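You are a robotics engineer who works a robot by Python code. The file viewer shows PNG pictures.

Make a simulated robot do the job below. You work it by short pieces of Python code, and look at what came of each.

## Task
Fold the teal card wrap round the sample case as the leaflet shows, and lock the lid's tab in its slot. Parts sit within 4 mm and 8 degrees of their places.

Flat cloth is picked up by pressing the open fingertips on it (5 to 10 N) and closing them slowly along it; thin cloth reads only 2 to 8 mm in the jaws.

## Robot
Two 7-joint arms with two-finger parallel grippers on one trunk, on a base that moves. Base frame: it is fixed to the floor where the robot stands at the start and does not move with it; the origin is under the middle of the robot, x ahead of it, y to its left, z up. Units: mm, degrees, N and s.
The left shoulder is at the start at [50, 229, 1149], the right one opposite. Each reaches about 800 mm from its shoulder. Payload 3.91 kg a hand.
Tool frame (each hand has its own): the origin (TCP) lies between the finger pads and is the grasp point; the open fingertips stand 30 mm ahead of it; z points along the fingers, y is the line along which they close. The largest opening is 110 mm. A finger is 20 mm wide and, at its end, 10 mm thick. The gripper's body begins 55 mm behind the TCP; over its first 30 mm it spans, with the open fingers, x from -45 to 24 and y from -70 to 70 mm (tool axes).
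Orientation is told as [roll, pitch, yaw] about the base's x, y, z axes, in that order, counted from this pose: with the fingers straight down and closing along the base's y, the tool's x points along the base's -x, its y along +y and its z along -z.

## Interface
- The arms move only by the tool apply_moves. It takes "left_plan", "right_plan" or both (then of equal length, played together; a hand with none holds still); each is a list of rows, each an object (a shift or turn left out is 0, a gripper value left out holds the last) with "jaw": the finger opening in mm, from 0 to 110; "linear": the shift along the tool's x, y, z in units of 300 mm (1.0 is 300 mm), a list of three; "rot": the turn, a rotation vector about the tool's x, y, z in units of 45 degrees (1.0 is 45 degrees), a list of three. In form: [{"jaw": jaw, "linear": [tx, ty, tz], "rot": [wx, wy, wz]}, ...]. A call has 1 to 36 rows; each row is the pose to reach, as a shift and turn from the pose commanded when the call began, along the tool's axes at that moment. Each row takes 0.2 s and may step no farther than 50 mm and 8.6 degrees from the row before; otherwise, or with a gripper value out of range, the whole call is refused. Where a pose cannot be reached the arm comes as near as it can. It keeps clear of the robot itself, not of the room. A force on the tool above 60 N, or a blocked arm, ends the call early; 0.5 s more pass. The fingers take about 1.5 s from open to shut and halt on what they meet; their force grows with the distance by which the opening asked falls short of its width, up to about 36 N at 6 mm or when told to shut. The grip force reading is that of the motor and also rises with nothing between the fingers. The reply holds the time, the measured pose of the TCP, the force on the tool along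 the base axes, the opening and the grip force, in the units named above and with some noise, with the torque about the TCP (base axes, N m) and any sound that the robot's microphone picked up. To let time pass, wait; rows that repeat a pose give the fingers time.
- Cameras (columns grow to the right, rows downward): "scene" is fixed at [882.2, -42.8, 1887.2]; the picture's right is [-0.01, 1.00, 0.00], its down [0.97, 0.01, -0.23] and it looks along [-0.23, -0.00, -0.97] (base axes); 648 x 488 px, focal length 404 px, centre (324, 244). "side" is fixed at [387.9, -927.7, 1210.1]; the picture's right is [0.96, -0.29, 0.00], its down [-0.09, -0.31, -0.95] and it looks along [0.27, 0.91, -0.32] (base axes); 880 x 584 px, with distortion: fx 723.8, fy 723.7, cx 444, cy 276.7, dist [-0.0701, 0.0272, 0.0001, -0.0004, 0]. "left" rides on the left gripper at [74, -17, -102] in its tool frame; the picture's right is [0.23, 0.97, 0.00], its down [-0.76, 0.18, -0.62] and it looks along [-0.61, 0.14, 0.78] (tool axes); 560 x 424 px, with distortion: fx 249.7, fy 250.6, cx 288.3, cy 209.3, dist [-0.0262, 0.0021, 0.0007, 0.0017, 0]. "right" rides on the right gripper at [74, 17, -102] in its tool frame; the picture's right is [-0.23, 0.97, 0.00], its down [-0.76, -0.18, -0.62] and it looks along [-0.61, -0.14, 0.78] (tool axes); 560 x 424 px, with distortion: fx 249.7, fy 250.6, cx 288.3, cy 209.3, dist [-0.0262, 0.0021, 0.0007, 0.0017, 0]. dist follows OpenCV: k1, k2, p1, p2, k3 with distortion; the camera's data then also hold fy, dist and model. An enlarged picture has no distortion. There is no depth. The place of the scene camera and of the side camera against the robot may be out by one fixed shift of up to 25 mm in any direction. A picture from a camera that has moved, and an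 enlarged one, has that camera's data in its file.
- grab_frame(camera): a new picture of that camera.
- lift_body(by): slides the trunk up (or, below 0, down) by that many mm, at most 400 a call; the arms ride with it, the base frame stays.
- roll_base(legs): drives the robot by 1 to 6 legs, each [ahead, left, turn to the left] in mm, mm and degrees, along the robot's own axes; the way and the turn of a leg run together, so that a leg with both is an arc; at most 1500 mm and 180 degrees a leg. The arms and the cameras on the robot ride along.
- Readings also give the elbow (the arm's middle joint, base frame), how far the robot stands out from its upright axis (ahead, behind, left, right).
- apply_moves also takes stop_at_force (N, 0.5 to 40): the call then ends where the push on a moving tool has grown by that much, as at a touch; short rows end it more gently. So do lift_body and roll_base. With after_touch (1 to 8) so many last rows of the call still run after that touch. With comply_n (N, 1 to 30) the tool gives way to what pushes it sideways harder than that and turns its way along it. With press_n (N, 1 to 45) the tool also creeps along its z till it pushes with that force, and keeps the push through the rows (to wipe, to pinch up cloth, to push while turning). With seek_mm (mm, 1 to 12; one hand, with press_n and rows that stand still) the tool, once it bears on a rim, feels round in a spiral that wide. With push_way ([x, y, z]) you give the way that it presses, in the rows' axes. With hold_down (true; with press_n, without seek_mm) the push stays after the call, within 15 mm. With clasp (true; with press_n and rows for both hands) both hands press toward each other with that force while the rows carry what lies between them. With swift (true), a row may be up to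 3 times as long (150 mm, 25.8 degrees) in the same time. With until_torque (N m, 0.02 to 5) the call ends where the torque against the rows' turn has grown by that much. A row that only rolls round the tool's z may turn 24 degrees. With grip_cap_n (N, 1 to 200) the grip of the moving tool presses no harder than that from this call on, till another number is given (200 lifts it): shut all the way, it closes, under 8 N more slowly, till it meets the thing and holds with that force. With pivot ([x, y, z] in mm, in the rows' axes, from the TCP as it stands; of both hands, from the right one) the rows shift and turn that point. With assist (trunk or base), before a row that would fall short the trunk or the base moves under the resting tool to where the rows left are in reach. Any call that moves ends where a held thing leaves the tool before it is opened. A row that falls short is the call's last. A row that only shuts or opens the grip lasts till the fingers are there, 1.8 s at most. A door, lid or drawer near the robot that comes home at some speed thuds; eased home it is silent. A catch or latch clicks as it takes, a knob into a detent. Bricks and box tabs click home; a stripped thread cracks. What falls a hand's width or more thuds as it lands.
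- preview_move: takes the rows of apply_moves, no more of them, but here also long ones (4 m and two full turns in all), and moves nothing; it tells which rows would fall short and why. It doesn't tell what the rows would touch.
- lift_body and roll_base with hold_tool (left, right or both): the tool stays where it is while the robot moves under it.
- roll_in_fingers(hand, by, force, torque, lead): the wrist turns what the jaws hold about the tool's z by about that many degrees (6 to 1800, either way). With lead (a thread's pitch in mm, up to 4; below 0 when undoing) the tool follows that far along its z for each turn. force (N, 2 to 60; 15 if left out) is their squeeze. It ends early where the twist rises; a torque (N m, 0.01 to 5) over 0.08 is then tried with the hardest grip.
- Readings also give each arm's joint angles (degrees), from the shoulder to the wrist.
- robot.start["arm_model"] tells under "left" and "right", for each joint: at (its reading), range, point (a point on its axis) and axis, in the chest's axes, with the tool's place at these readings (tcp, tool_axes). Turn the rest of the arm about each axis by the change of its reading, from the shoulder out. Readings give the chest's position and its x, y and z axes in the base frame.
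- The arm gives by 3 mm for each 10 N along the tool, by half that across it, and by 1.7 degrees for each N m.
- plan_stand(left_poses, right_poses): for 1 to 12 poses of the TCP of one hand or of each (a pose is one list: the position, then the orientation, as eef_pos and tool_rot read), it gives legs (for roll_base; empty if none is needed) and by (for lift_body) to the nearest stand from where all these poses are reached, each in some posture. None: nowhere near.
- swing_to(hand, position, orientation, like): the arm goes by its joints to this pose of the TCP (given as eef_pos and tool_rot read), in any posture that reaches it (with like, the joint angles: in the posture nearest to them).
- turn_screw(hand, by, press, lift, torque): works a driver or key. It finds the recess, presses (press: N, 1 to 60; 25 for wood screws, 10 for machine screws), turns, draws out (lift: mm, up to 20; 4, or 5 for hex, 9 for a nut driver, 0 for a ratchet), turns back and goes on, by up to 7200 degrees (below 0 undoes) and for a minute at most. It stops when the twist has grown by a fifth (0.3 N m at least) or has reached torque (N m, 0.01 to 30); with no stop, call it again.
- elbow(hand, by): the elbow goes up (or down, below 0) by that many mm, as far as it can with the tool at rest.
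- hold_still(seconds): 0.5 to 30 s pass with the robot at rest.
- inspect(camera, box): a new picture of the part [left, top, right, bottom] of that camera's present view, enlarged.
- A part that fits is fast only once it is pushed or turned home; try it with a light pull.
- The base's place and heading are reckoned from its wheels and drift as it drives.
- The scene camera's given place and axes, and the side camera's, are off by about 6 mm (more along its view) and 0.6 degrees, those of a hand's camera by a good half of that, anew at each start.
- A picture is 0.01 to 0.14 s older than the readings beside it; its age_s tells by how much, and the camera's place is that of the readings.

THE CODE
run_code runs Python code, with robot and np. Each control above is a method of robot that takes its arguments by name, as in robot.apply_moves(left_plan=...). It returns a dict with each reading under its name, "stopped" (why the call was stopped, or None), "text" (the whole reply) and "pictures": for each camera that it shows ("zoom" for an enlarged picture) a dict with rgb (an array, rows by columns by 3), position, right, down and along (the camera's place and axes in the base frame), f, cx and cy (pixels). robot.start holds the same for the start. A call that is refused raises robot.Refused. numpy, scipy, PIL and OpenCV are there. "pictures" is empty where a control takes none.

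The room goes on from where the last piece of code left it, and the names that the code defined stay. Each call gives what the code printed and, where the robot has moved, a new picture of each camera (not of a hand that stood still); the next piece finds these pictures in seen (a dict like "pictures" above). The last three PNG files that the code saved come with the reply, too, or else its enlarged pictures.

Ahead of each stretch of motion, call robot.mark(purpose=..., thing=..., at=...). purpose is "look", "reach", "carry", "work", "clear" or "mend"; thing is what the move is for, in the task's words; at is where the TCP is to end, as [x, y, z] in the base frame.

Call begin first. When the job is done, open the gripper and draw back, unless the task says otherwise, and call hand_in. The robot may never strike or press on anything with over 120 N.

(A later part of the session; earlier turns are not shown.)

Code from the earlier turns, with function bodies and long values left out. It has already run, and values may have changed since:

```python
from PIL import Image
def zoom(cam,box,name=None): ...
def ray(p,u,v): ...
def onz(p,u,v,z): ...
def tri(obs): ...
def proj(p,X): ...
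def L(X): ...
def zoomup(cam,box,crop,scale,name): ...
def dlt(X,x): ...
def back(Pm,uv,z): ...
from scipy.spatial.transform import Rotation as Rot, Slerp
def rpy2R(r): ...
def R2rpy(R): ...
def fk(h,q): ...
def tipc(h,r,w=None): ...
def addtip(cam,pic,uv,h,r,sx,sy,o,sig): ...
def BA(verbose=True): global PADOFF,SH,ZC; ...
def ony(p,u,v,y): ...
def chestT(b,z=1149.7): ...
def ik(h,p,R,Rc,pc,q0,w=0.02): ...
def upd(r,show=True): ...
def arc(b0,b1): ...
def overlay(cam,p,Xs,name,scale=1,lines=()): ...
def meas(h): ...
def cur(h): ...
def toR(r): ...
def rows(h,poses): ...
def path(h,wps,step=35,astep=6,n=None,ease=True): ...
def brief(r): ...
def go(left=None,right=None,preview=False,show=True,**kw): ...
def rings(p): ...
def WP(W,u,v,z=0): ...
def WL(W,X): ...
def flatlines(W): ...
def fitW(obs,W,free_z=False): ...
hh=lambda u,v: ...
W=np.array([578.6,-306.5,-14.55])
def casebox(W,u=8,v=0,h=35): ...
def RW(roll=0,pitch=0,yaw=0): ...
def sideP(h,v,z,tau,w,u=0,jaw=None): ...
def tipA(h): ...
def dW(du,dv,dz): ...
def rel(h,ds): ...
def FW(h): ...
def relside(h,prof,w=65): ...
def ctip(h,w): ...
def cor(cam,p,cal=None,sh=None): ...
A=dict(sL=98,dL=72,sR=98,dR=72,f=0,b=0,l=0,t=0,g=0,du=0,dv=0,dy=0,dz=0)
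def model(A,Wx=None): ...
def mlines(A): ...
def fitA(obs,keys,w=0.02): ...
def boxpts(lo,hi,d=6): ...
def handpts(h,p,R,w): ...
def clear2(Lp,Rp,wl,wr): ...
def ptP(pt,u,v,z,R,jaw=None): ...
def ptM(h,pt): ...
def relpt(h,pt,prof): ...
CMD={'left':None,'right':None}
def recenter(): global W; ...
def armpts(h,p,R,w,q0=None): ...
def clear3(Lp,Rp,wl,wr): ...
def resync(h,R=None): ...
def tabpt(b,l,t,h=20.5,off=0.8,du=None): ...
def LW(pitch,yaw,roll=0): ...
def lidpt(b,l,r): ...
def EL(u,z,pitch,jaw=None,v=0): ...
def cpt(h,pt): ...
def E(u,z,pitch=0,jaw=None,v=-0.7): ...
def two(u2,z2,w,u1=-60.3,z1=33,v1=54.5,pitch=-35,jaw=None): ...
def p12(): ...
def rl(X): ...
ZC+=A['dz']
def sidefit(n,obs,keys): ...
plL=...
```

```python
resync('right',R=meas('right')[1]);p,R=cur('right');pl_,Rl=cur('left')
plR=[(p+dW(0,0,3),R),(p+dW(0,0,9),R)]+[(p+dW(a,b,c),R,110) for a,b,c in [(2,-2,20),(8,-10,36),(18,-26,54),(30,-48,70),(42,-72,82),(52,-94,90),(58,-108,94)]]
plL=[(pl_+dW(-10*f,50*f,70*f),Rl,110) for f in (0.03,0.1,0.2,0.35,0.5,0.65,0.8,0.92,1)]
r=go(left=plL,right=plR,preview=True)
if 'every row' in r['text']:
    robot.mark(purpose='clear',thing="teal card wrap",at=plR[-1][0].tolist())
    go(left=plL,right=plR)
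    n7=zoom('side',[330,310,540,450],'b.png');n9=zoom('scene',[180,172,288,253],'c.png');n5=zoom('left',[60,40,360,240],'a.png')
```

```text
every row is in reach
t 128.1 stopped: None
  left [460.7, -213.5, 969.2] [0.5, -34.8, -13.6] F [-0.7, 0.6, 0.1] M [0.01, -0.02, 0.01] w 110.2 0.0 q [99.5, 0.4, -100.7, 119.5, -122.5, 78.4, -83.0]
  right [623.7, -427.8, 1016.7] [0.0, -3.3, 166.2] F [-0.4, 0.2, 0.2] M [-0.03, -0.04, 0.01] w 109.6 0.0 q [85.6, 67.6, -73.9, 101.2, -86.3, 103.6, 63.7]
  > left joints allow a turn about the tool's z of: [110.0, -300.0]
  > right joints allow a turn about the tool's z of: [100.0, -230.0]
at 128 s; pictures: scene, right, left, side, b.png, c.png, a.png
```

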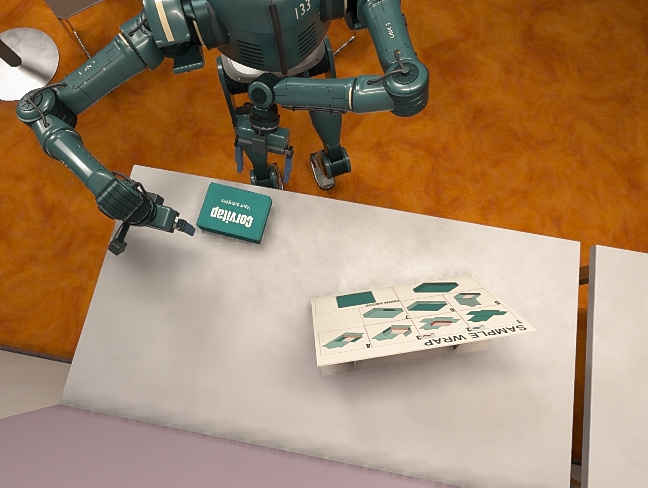

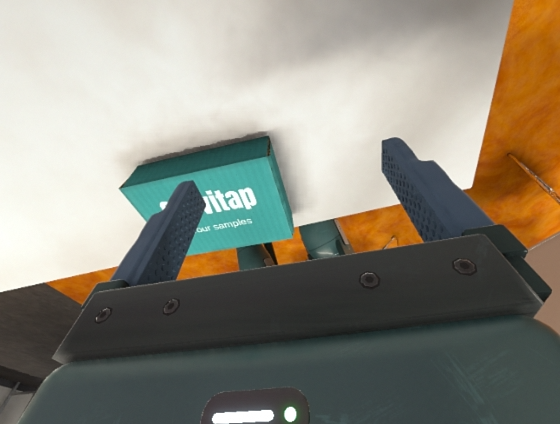

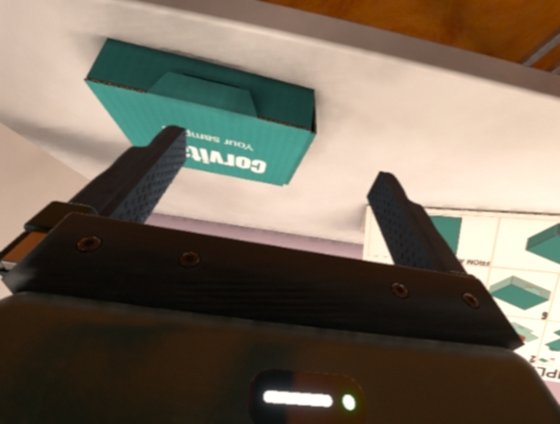

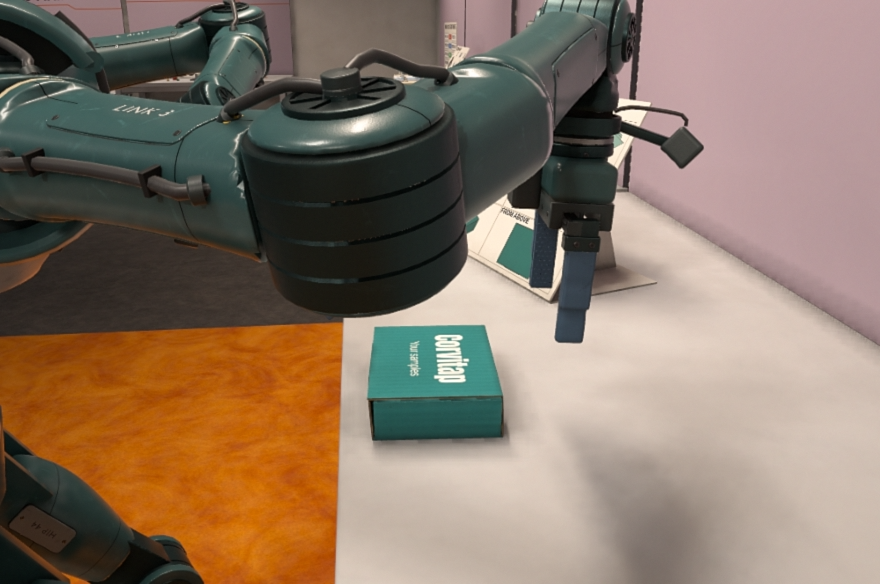

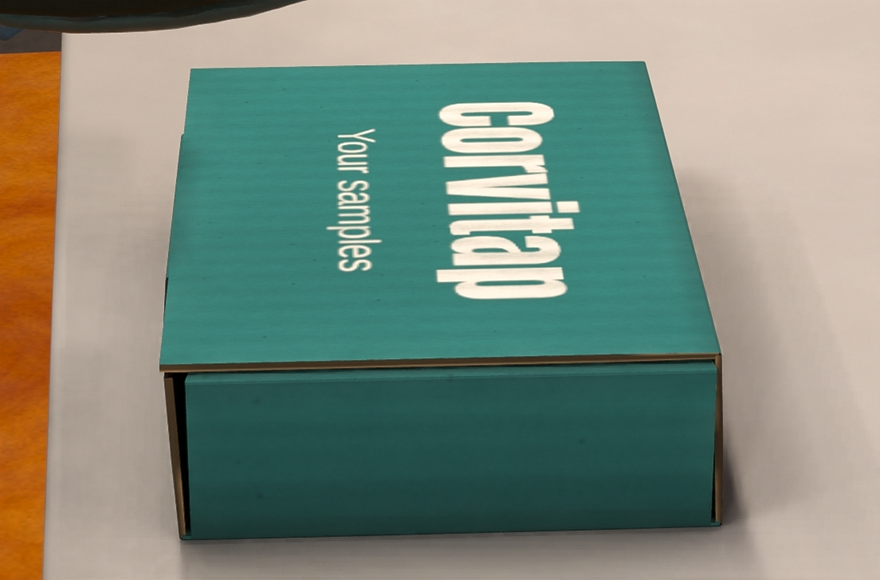

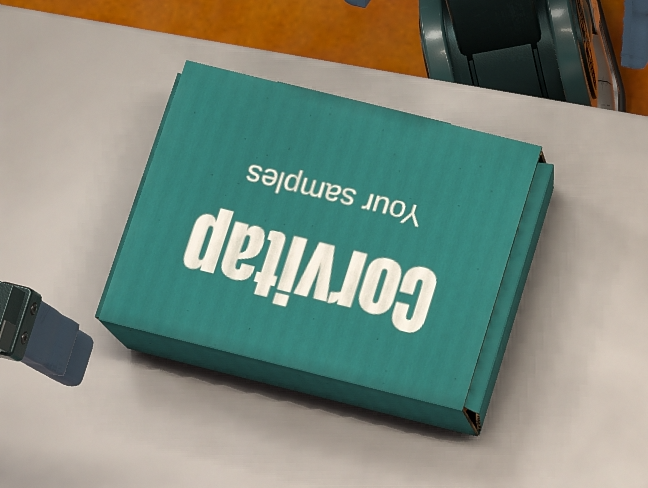

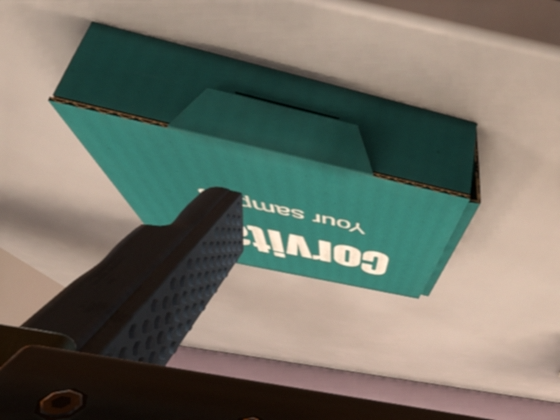

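```python
A.update(f=86.5,b=90,l=90,t=91,g=88,sL=84,dL=94,sR=87,dR=91,du=1,dv=0,dy=0,dz=0)
c5=cor('left',n5);fitA([(c5,'fhR',(92,22)),(c5,'fhL',(476,122)),(c5,'lidR',(49,98)),(c5,'lidL',(470,198)),(c5,'lidhL',(419,297)),(c5,'topFL',(480,201)),(c5,'topBL',(428,295)),(c5,'tabL',(357,125)),(c5,'tabR',(207,89))],['du','dv','dy','dz','sL','t'],w=0.1)
n6=zoom('left',[260,70,360,195]);overlay('left',n6,[],'a.png',2,mlines(A))
n8=zoom('right',[105,115,305,265]);Image.fromarray(n8['rgb']).resize((1120,840),Image.BICUBIC).save('b.png')
Aleft=dict(A)
c9=cor('scene',n9);fitA([(c9,'lidR',(186.5,60)),(c9,'lidL',(541.5,146.5)),(c9,'lidhL',(464,408)),(c9,'lidhR',(96,317)),(c9,'topFR',(177.5,73.5)),(c9,'topFL',(553,164)),(c9,'topBL',(479,412)),(c9,'bhL',(475,434)),(c9,'bhR',(132,350))],['du','dv','dy','sL','sR'],w=0.1)
overlay('scene',n9,[],'c.png',2,mlines(A))
```

```text
{'du': 1.5, 'dv': -0.1, 'dy': 0.1, 'dz': 1.0, 'sL': 82.3, 't': 83.6} res [ 0.2 -0.7  0.5  0.2 -0.7  1.6 -0.7  0.2 -0.5  0.7  0.1 -1.1  0.1 -1.2  0.1  0.7  0.7 -0.7]
{'du': 1.6, 'dv': -0.8, 'dy': -0.2, 'sL': 81.6, 'sR': 86.3} res [-1.   2.1 -0.8  1.1 -2.   1.4  2.7  2.1  0.2 -0.7  0.2 -0.4 -0.2  0.4  3.7 -1.6 -2.7 -4.6]
at 128 s; pictures: a.png, b.png, c.png
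```

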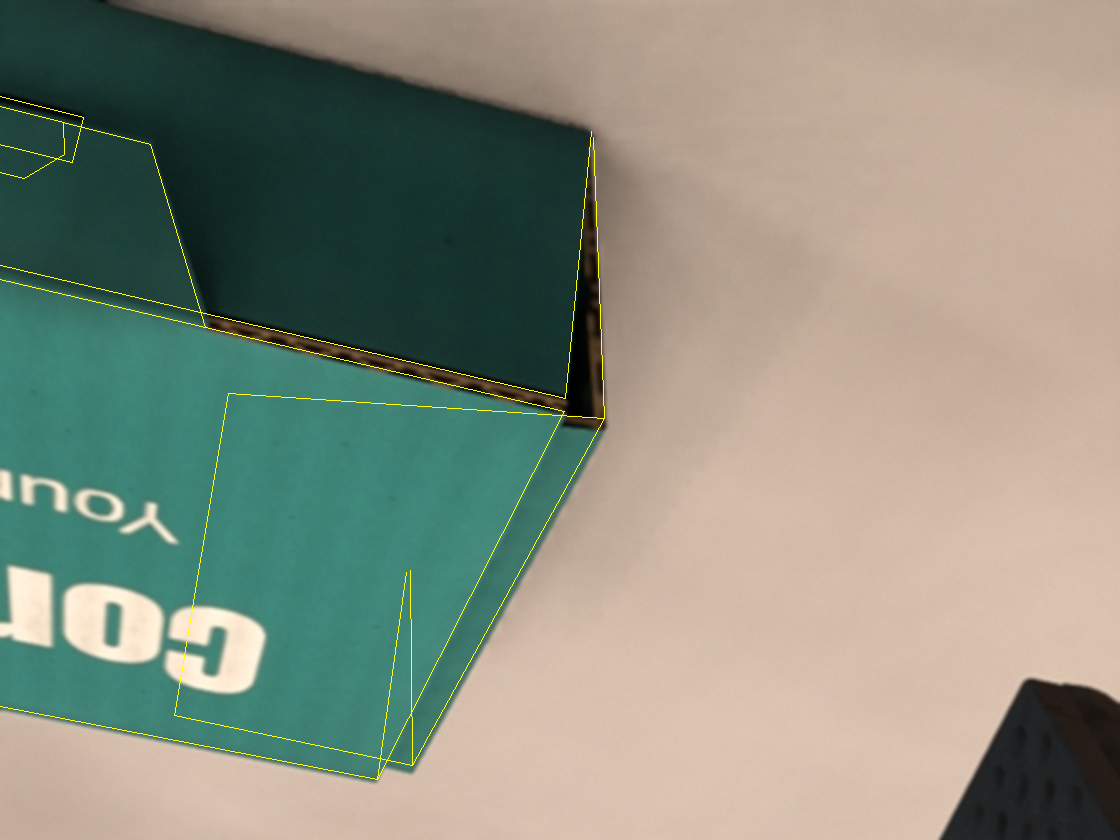

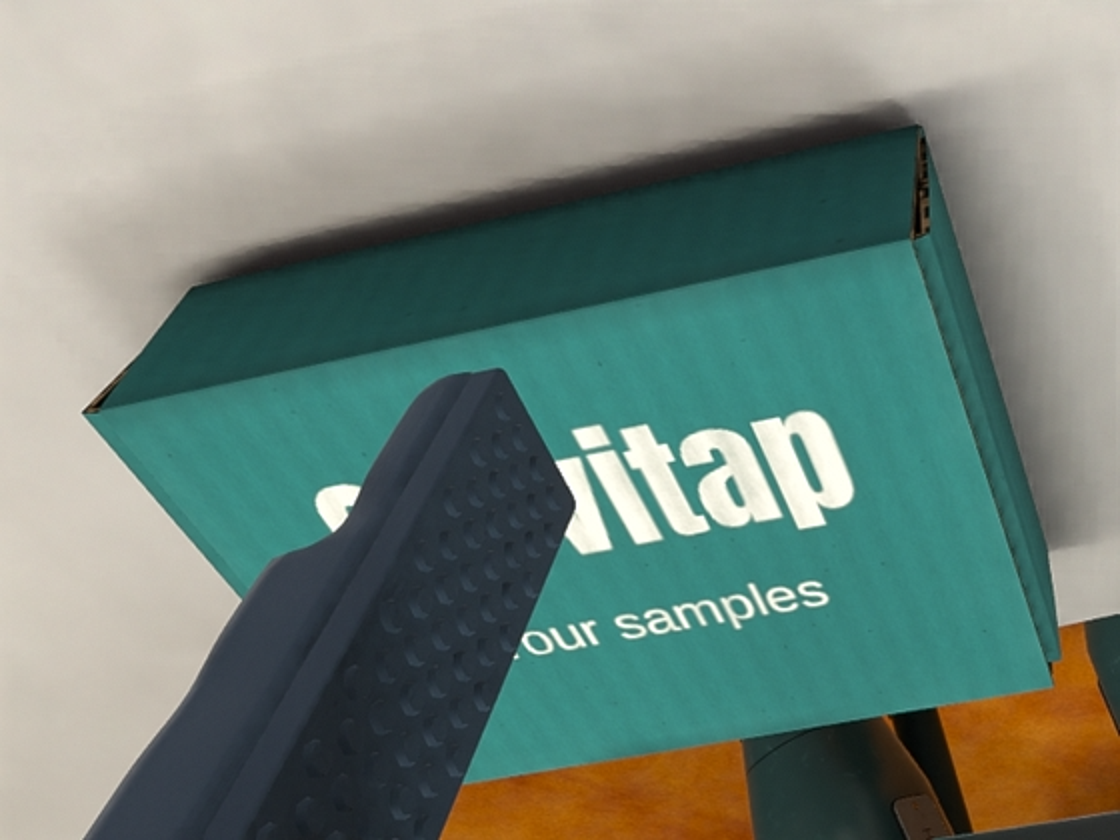

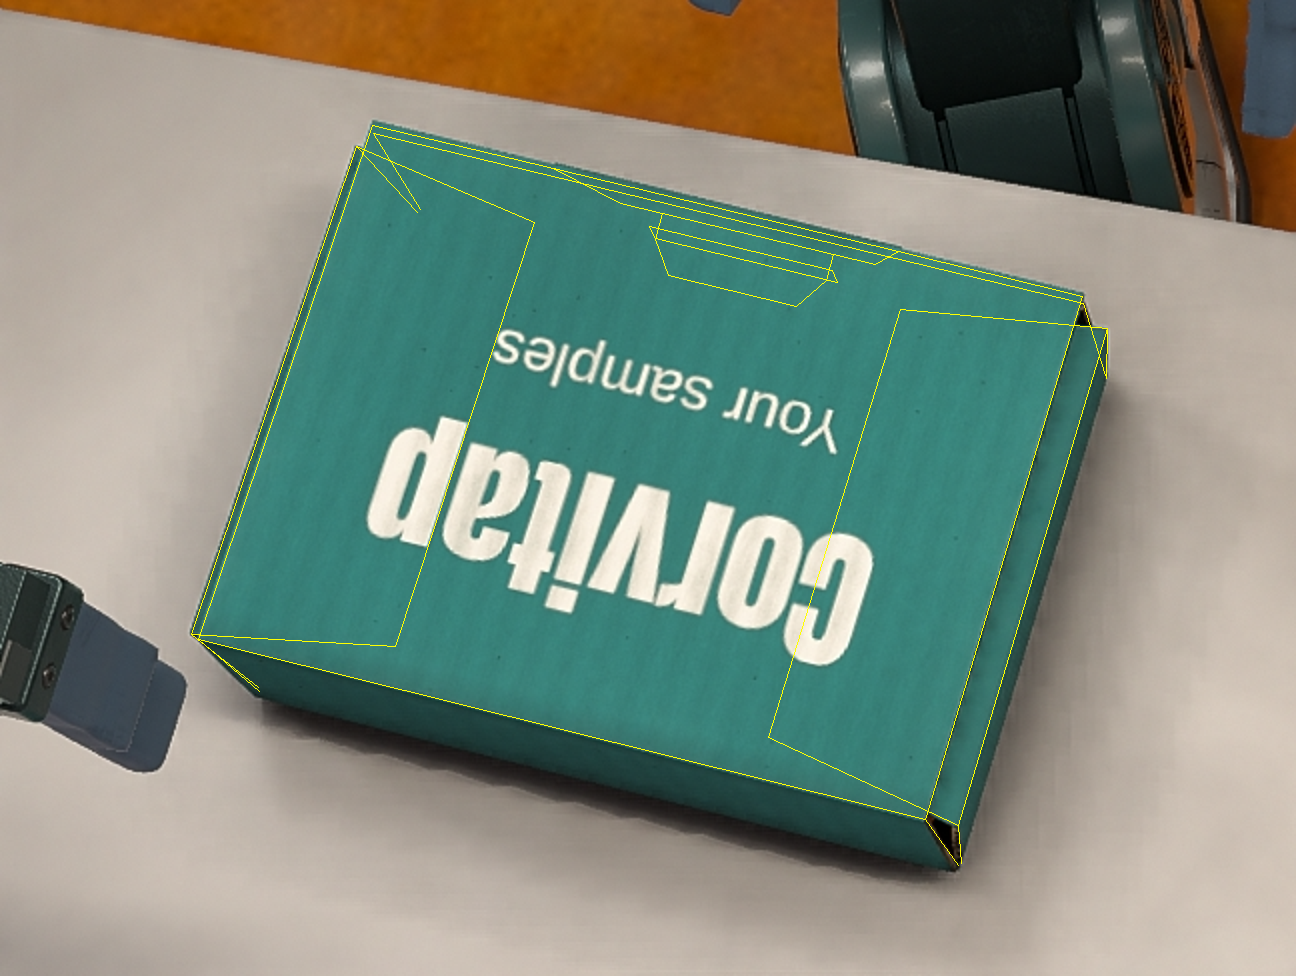

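```python
print(A); print(W, ZC)
z=zoom('scene',[180,172,288,253],'z1.png')
```

```text
{'sL': np.float64(81.56125448648964), 'dL': 94, 'sR': np.float64(86.31986353464474), 'dR': 91, 'f': 86.5, 'b': 90, 'l': 90, 't': np.float64(83.62516224171638), 'g': 88, 'du': np.float64(1.5822919141835345), 'dv': np.float64(-0.80442888564075), 'dy': np.float64(-0.2117022552093063), 'dz': np.float64(1.038174303606952)}
[ 553.8 -300.1  -14. ] 850.6589494097647
at 128 s; pictures: z1.png
```

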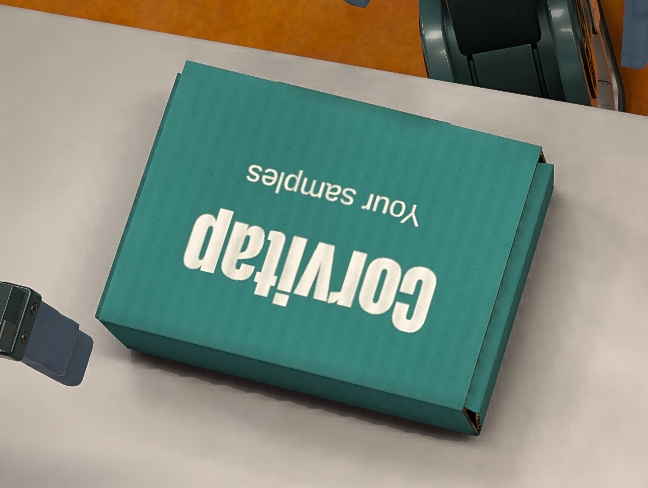

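```python
for c in ('scene','side','left'):
    r=robot.grab_frame(camera=c); Image.fromarray(r['pictures'][c]['rgb']).save(c+'.png')
print(r['text'])
for h in ('left','right'):
    p,R=cur(h); print(h, WL(W,p), R)
```

```text
taken
left [-112.8   61.1  120.2] [[-0.8  0.2  0.6]
 [ 0.2  1.  -0.1]
 [-0.6  0.  -0.8]]
right [ 101.  -107.8  166.1] [[ 1.  -0.2 -0.1]
 [-0.2 -1.   0. ]
 [-0.1  0.  -1. ]]
at 128 s; pictures: scene.png, side.png, left.png
```

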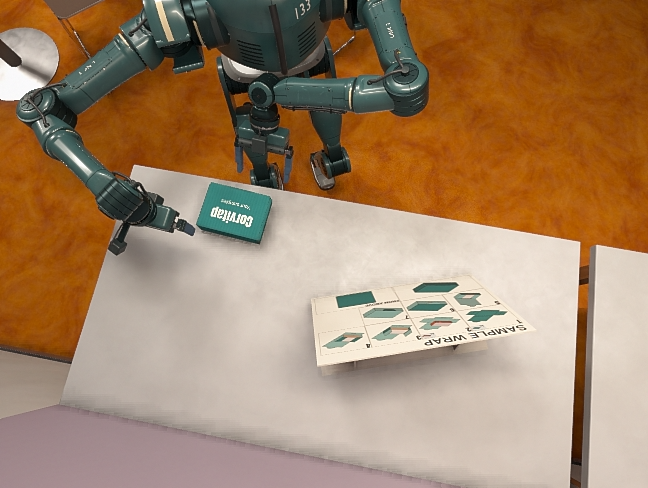

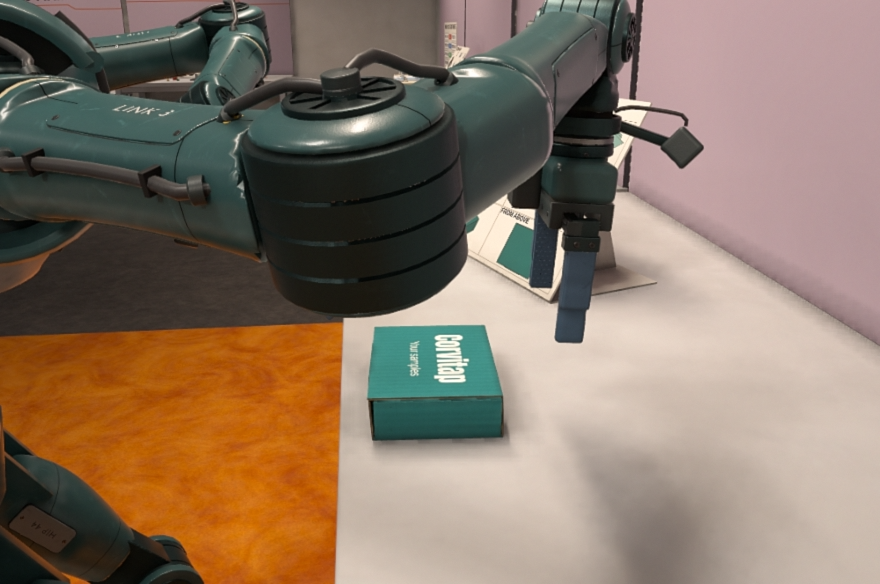

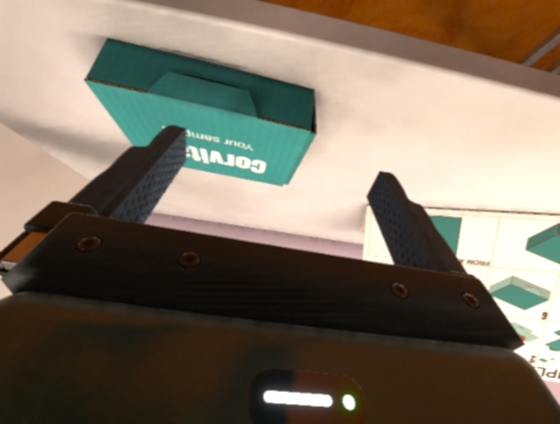

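```python
def Rz(a): return Rot.from_euler('z',a,degrees=True).as_matrix()
RLs=RW(-28,-20,0); RRs=RW(28,0,0)@Rz(180)
TL=(0,-10,30); TR=(0,-10,30)
def showR(R): print(np.round(Rz(-W[2])@R,2))
showR(RLs);showR(RRs)
wl=[ptP(TL,-35,100,78,RW(-20,-25,0),0),ptP(TL,1,99,31,RLs,0)]
wr=[ptP(TR,25,-103,75,RW(20,0,0)@Rz(180),0),ptP(TR,1,-97,31,RRs,0)]
pl=path('left',wl,n=12);pr=path('right',wr,n=12)
go(left=pl,right=pr,preview=True)
Lf=ptP(TL,1,80,31,RLs,0);Rf=ptP(TR,1,-80,31,RRs,0)
go(left=pl+[Lf],right=pr+[Rf],preview=True)
print(clear3(Lf,Rf,0,0))
for i in range(12):
    w=max(0,110-110*(0.2*(i+1)-0.5)/1.5); w=min(w,110)
    out=[]
    for h,p in(('left',pl[i]),('right',pr[i])):
        X=np.array([WL(W,x) for x in handpts(h,p[0],p[1],w)])
        d=np.linalg.norm(np.maximum(0,np.abs(X-[1.5,1,21.5])-[63,87,22]),axis=1).min()
        out+= [round(d,1),round(X[:,2].min(),1)]
    print(i,round(w),out)
print(armpts('left',Lf[0],Lf[1],0)[1:],armpts('right',Rf[0],Rf[1],0)[1:])
```

```text
[[-0.9  0.2  0.3]
 [ 0.   0.9 -0.5]
 [-0.3 -0.4 -0.8]]
[[ 1.   0.   0. ]
 [ 0.  -0.9  0.5]
 [ 0.  -0.5 -0.9]]
every row is in reach
every row is in reach
151.52044777449353
0 110 [np.float64(60.4), np.float64(88.1), np.float64(92.7), np.float64(130.0)]
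1 110 [np.float64(58.8), np.float64(85.4), np.float64(88.7), np.float64(123.3)]
2 103 [np.float64(56.2), np.float64(82.2), np.float64(83.9), np.float64(115.2)]
3 88 [np.float64(52.3), np.float64(78.6), np.float64(76.9), np.float64(105.7)]
4 73 [np.float64(47.3), np.float64(74.4), np.float64(67.7), np.float64(94.8)]
5 59 [np.float64(41.9), np.float64(69.8), np.float64(56.7), np.float64(83.1)]
6 44 [np.float64(36.7), np.float64(65.3), np.float64(44.6), np.float64(71.5)]
7 29 [np.float64(31.2), np.float64(61.0), np.float64(33.6), np.float64(60.9)]
8 15 [np.float64(22.6), np.float64(52.7), np.float64(22.9), np.float64(51.0)]
9 0 [np.float64(14.9), np.float64(42.6), np.float64(16.0), np.float64(42.1)]
10 0 [np.float64(12.3), np.float64(30.2), np.float64(12.7), np.float64(31.5)]
11 0 [np.float64(11.0), np.float64(18.8), np.float64(11.0), np.float64(21.6)]
(array([  75.8,   11. ,  -88.1,   87.3,  -96.8,   55.3, -140.6]), np.float64(0.020863792452982737)) (array([ 72.6,  91.9, -89.1, 126.8, -85.2,  51.5,  59. ]), np.float64(0.012817388182492225))
at 128 s; pictures: scene, side
```

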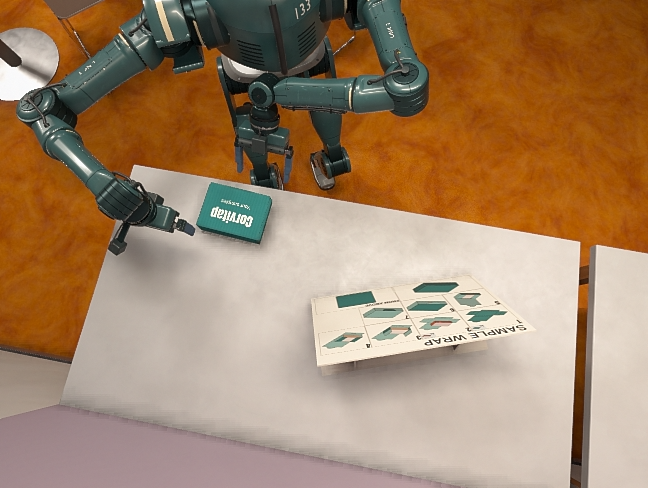

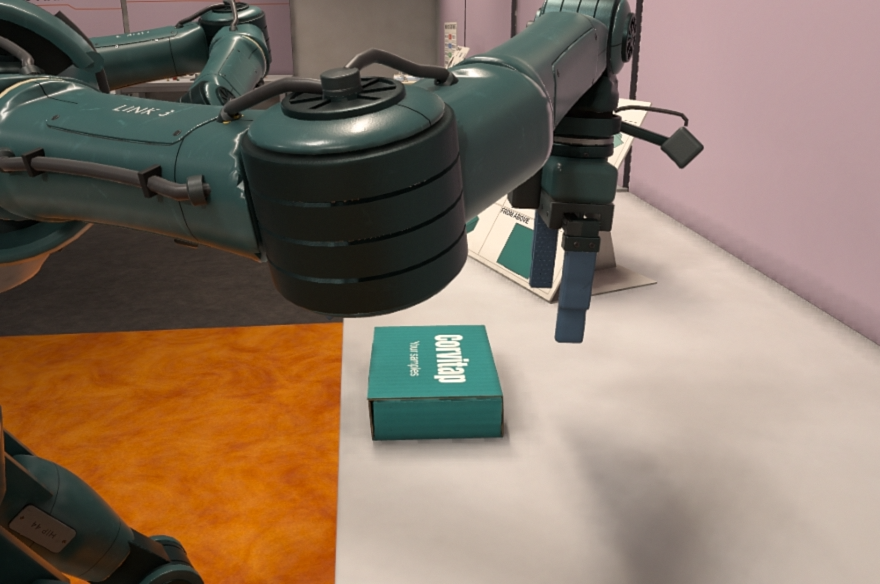

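```python
wl=[ptP(TL,-35,100,78,RW(-20,-25,0),0),ptP(TL,1,95,29,RLs,0)]
wr=[ptP(TR,25,-103,75,RW(20,0,0)@Rz(180),0),ptP(TR,1,-93,30,RRs,0)]
pl=path('left',wl,n=11);pr=path('right',wr,n=11)
robot.mark(purpose='reach',thing='side walls of the card wrap',at=[float(x) for x in wl[-1][0]])
r=go(left=pl,right=pr)
print(ptM('left',TL),ptM('right',TR),FW('left'),FW('right'))
z=zoom('scene',[180,172,288,253],'z1.png')
```

```text
t 130.8 stopped: None
  left [576.6, -184.2, 897.2] [-27.9, -19.9, -13.9] F [-0.5, -0.5, -0.4] M [0.0, -0.02, 0.03] w 0.0 25.1 q [81.6, 12.6, -96.0, 87.0, -89.5, 48.9, -142.7]
  right [524.4, -411.6, 903.1] [-28.0, -0.5, 165.9] F [-0.5, -0.4, 0.4] M [-0.01, -0.03, -0.01] w 0.2 28.4 q [65.2, 94.3, -82.8, 127.2, -83.4, 50.8, 56.6]
  > left joints allow a turn about the tool's z of: [20.0, -320.0]
  > right joints allow a turn about the tool's z of: [110.0, -220.0]
[ 1.7 95.1 26. ] [ -1.7 -92.4  30.6] [-0.4 -0.6 -0.4] [-0.4 -0.5  0.4]
at 131 s; pictures: scene, right, left, side, z1.png
```

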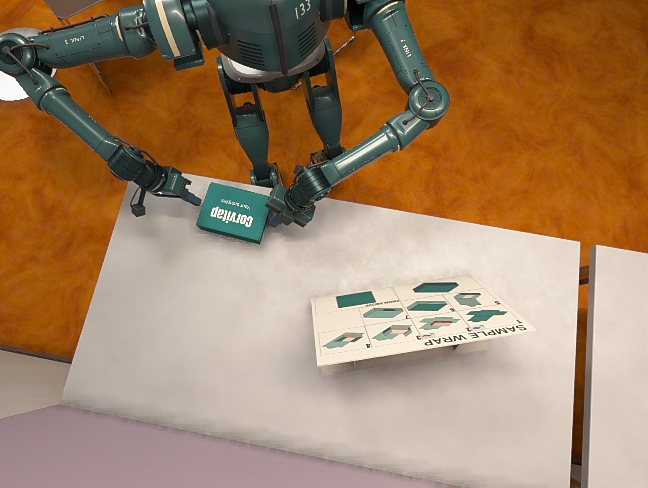

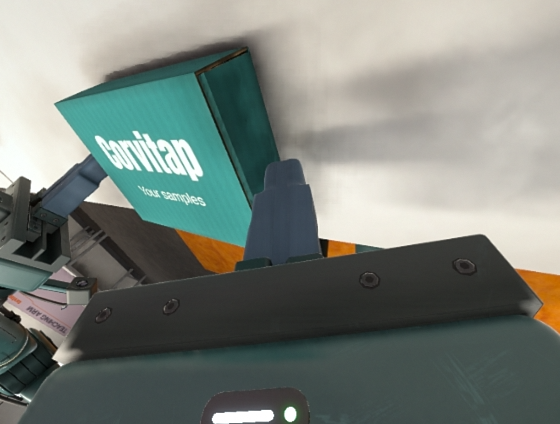

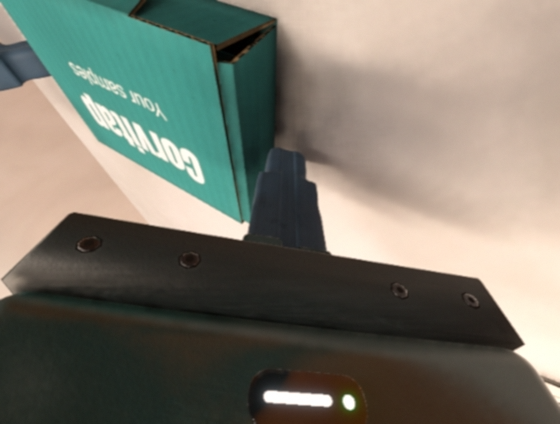

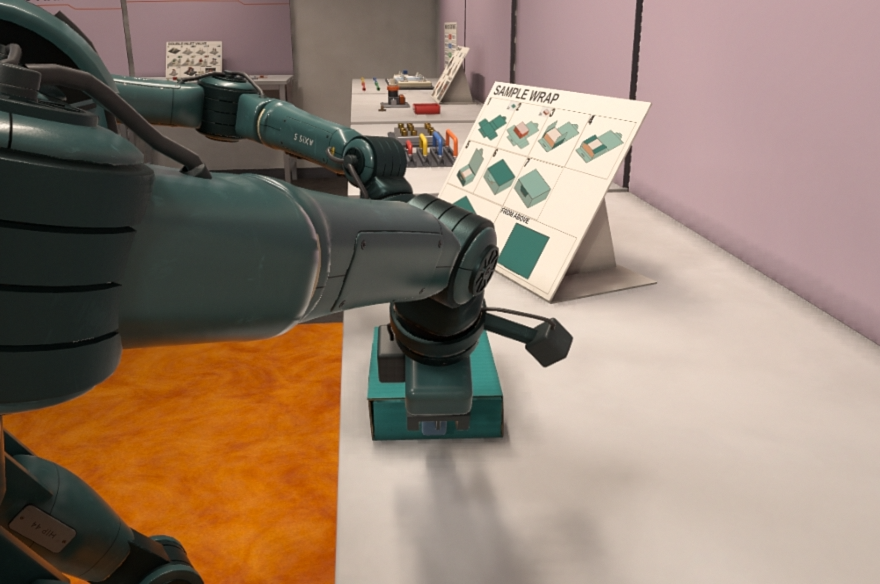

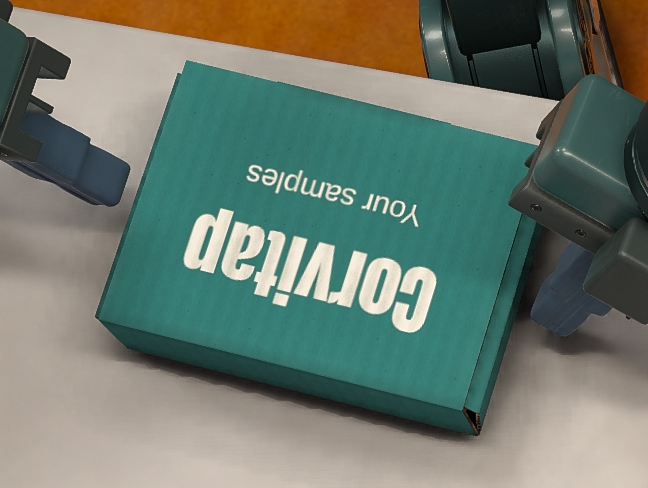

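```python
dl=[(0,-6,1.5),(0,-9.5,2),(0,-12,2),(0,-13.5,2),(0,-14.2,2),(0,-14.2,2)]
dr=[(1.5,4.5,0),(2,7,0),(2,9,0),(2,10.5,0),(2,11.2,0),(2,11.2,0)]
pl=rel('left',dl);pr=rel('right',dr)
robot.mark(purpose='work',thing='side walls of the card wrap',at=[float(x) for x in pl[-1][0]])
r=go(left=pl,right=pr,stop_at_force=6)
print(ptM('left',TL),ptM('right',TR),FW('left'),FW('right'))
z=zoom('scene',[180,172,288,253],'z1.png')
z=zoom('left',[120,0,340,230],'z2.png')
z=zoom('right',[140,20,340,240],'z3.png')
```

```text
t 132.2 stopped: None
  left [575.2, -195.2, 900.6] [-27.6, -19.9, -13.9] F [0.4, 2.5, -0.1] M [0.04, -0.04, -0.03] w 0.0 25.1 q [82.0, 10.9, -96.2, 86.9, -90.6, 48.9, -140.4]
  right [528.3, -403.8, 902.1] [-27.7, -0.6, 165.7] F [-0.1, -2.9, -0.1] M [-0.05, 0.01, -0.01] w 0.2 28.0 q [65.3, 92.1, -82.2, 126.7, -84.9, 51.5, 59.1]
  > left joints allow a turn about the tool's z of: [30.0, -310.0]
  > right joints allow a turn about the tool's z of: [110.0, -230.0]
[ 3.  84.2 29.3] [  0.2 -84.   29.5] [-0.2  2.5 -0.1] [ 0.6 -2.8 -0.1]
at 132 s; pictures: scene, right, left, side, z1.png, z2.png, z3.png
```

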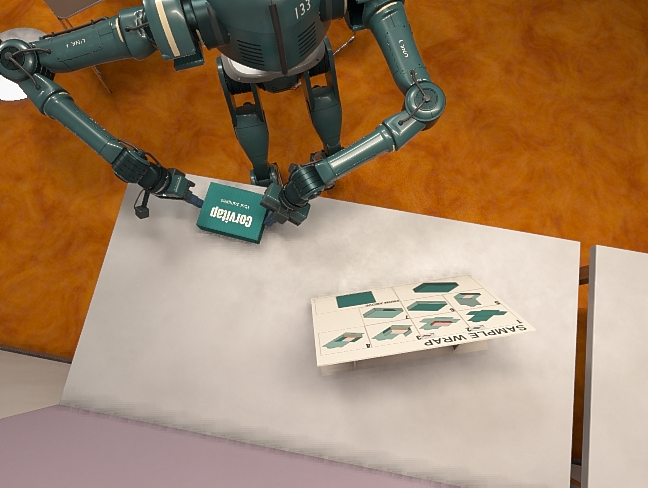

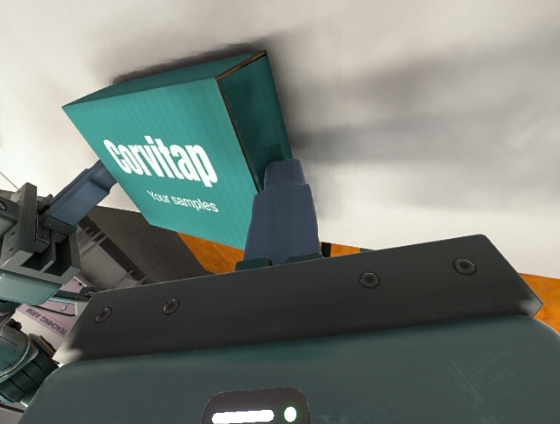

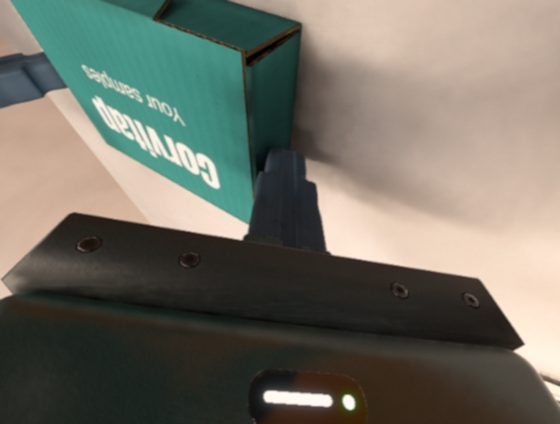

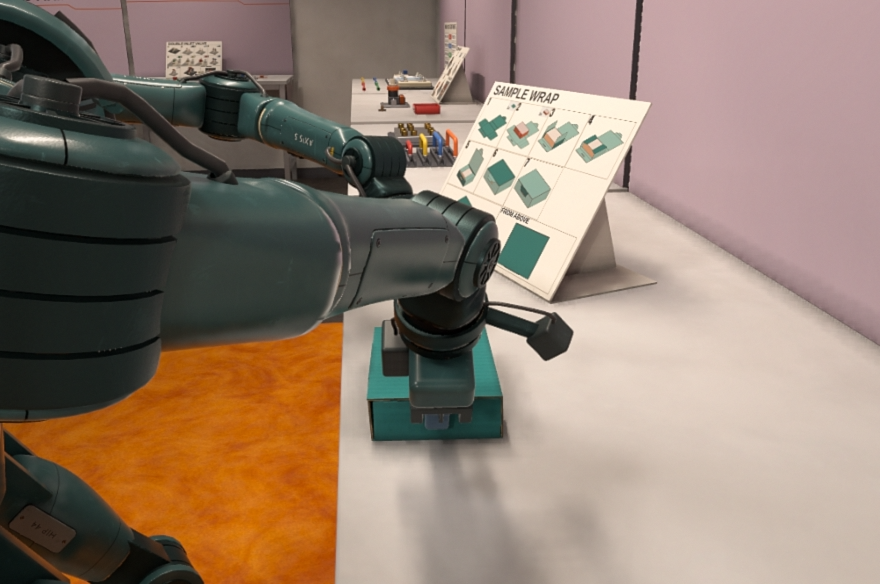

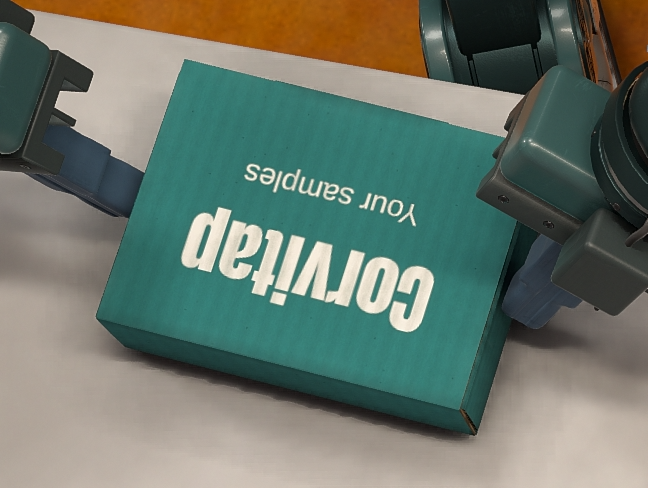

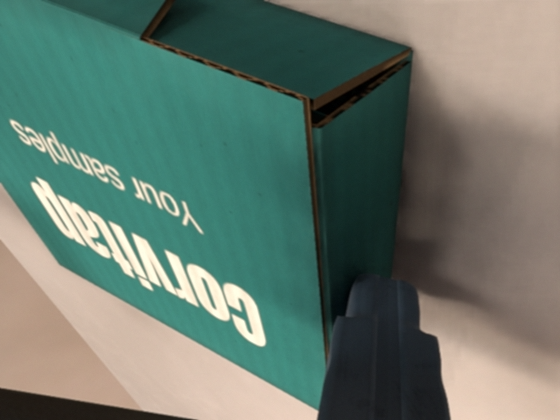

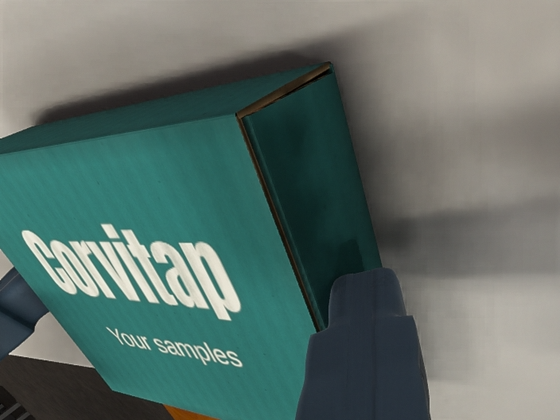

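```python
pl=rel('left',[(0,-1.6,0),(0,-2.8,0)]);pr=rel('right',[(0,1.3,0),(0,2.3,0)])
robot.mark(purpose='work',thing='side walls of the card wrap',at=[float(x) for x in pl[-1][0]])
r=go(left=pl,right=pr,stop_at_force=5)
print(ptM('left',TL),ptM('right',TR),FW('left'),FW('right'))
z1=zoom('scene',[180,172,288,253],'z1.png')
z2=zoom('left',[120,0,340,230],'z2.png')
z3=zoom('right',[140,20,340,240],'z3.png')
```

```text
t 132.8 stopped: None
  left [575.0, -195.7, 900.7] [-27.4, -19.8, -13.7] F [0.5, 7.8, 1.2] M [0.13, -0.03, 0.03] w 0.0 25.5 q [82.1, 10.7, -96.3, 86.9, -90.9, 49.0, -139.9]
  right [528.5, -403.4, 902.2] [-27.5, -0.5, 165.6] F [-1.6, -7.0, 0.9] M [-0.14, 0.04, 0.03] w 0.2 27.9 q [65.3, 91.8, -82.1, 126.7, -85.1, 51.8, 59.5]
  > left joints allow a turn about the tool's z of: [30.0, -310.0]
  > right joints allow a turn about the tool's z of: [110.0, -230.0]
[ 3.  83.8 29.3] [  0.4 -83.6  29.5] [-1.4  7.7  1.2] [ 0.1 -7.2  0.9]
at 133 s; pictures: scene, side, z1.png, z2.png, z3.png
```

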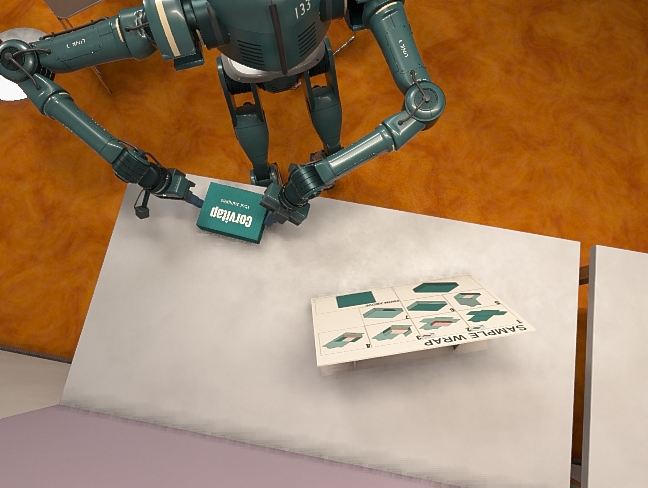

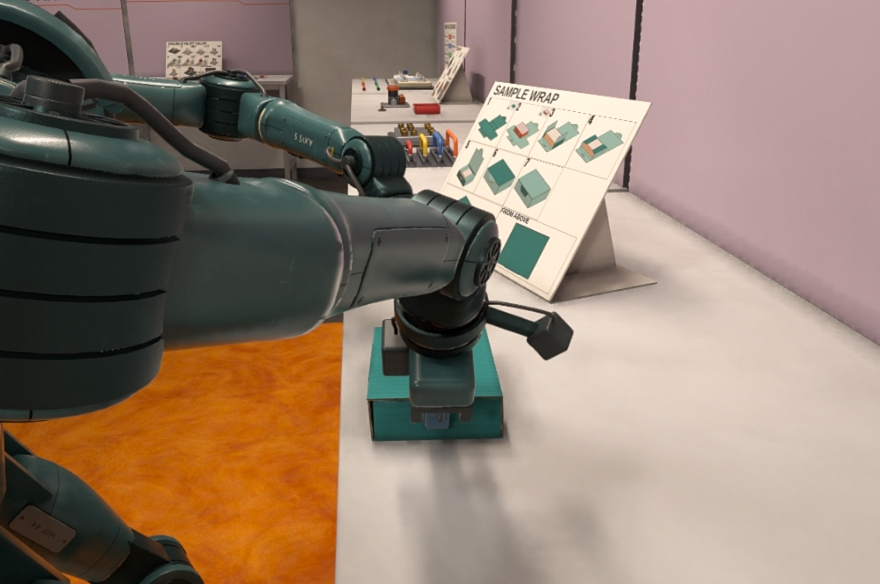

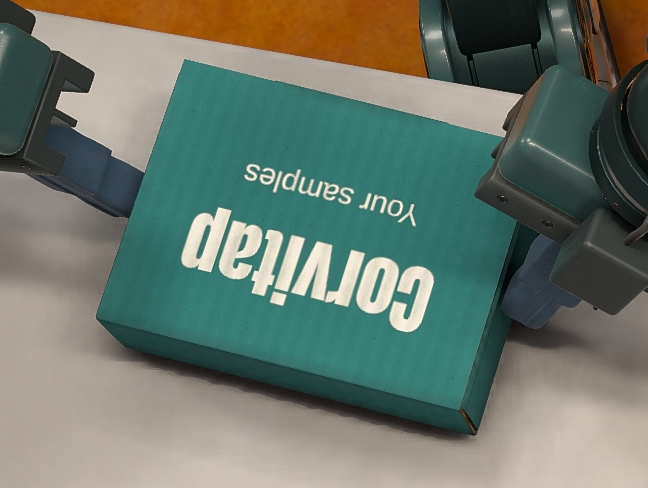

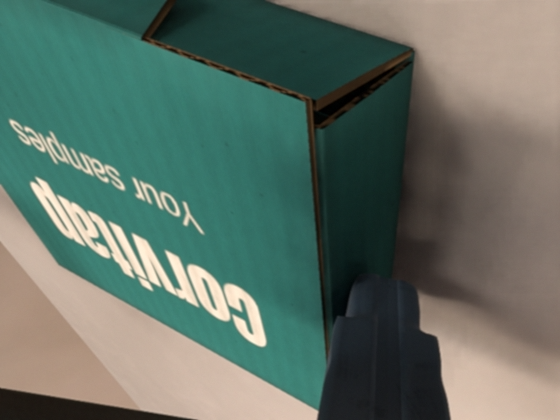

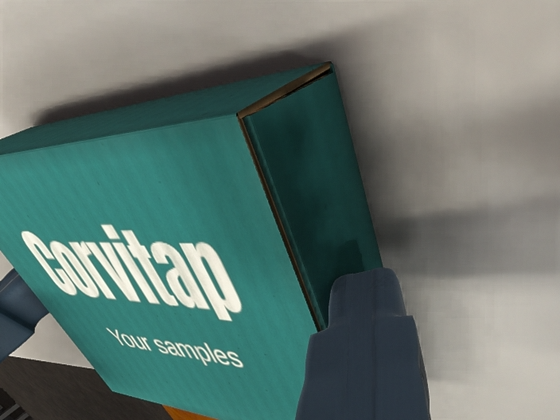

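```python
pl=rel('left',[(0,4,0),(0,9,0),(0,16,1),(0,24,6)]);pr=rel('right',[(0,-4,0),(0,-9,0),(0,-16,1),(0,-24,6)])
robot.mark(purpose='clear',thing='side walls of the card wrap',at=[float(x) for x in pl[-1][0]])
r=go(left=pl,right=pr)
print(ptM('left',TL),ptM('right',TR),FW('left'),FW('right'))
z1=zoom('scene',[180,172,288,253],'z1.png')
z2=zoom('left',[110,0,330,230],'z2.png')
z3=zoom('right',[110,20,310,240],'z3.png')
```

```text
t 134.1 stopped: None
  left [578.4, -177.4, 905.7] [-27.8, -19.9, -13.8] F [0.6, 0.7, 0.6] M [-0.02, 0.01, 0.01] w 0.0 25.2 q [82.2, 13.6, -95.1, 87.3, -88.6, 49.9, -143.5]
  right [524.1, -423.1, 910.3] [-28.0, -0.5, 165.8] F [0.4, -0.2, 0.6] M [-0.01, 0.02, 0.03] w 0.2 27.6 q [65.2, 96.1, -81.8, 126.7, -80.9, 51.7, 53.8]
  > left joints allow a turn about the tool's z of: [20.0, -320.0]
  > right joints allow a turn about the tool's z of: [110.0, -220.0]
[  1.8 102.2  34.5] [   0.8 -103.6   37.8] [0.4 0.8 0.6] [ 0.4 -0.1  0.6]
at 134 s; pictures: scene, right, left, side, z1.png, z2.png, z3.png
```

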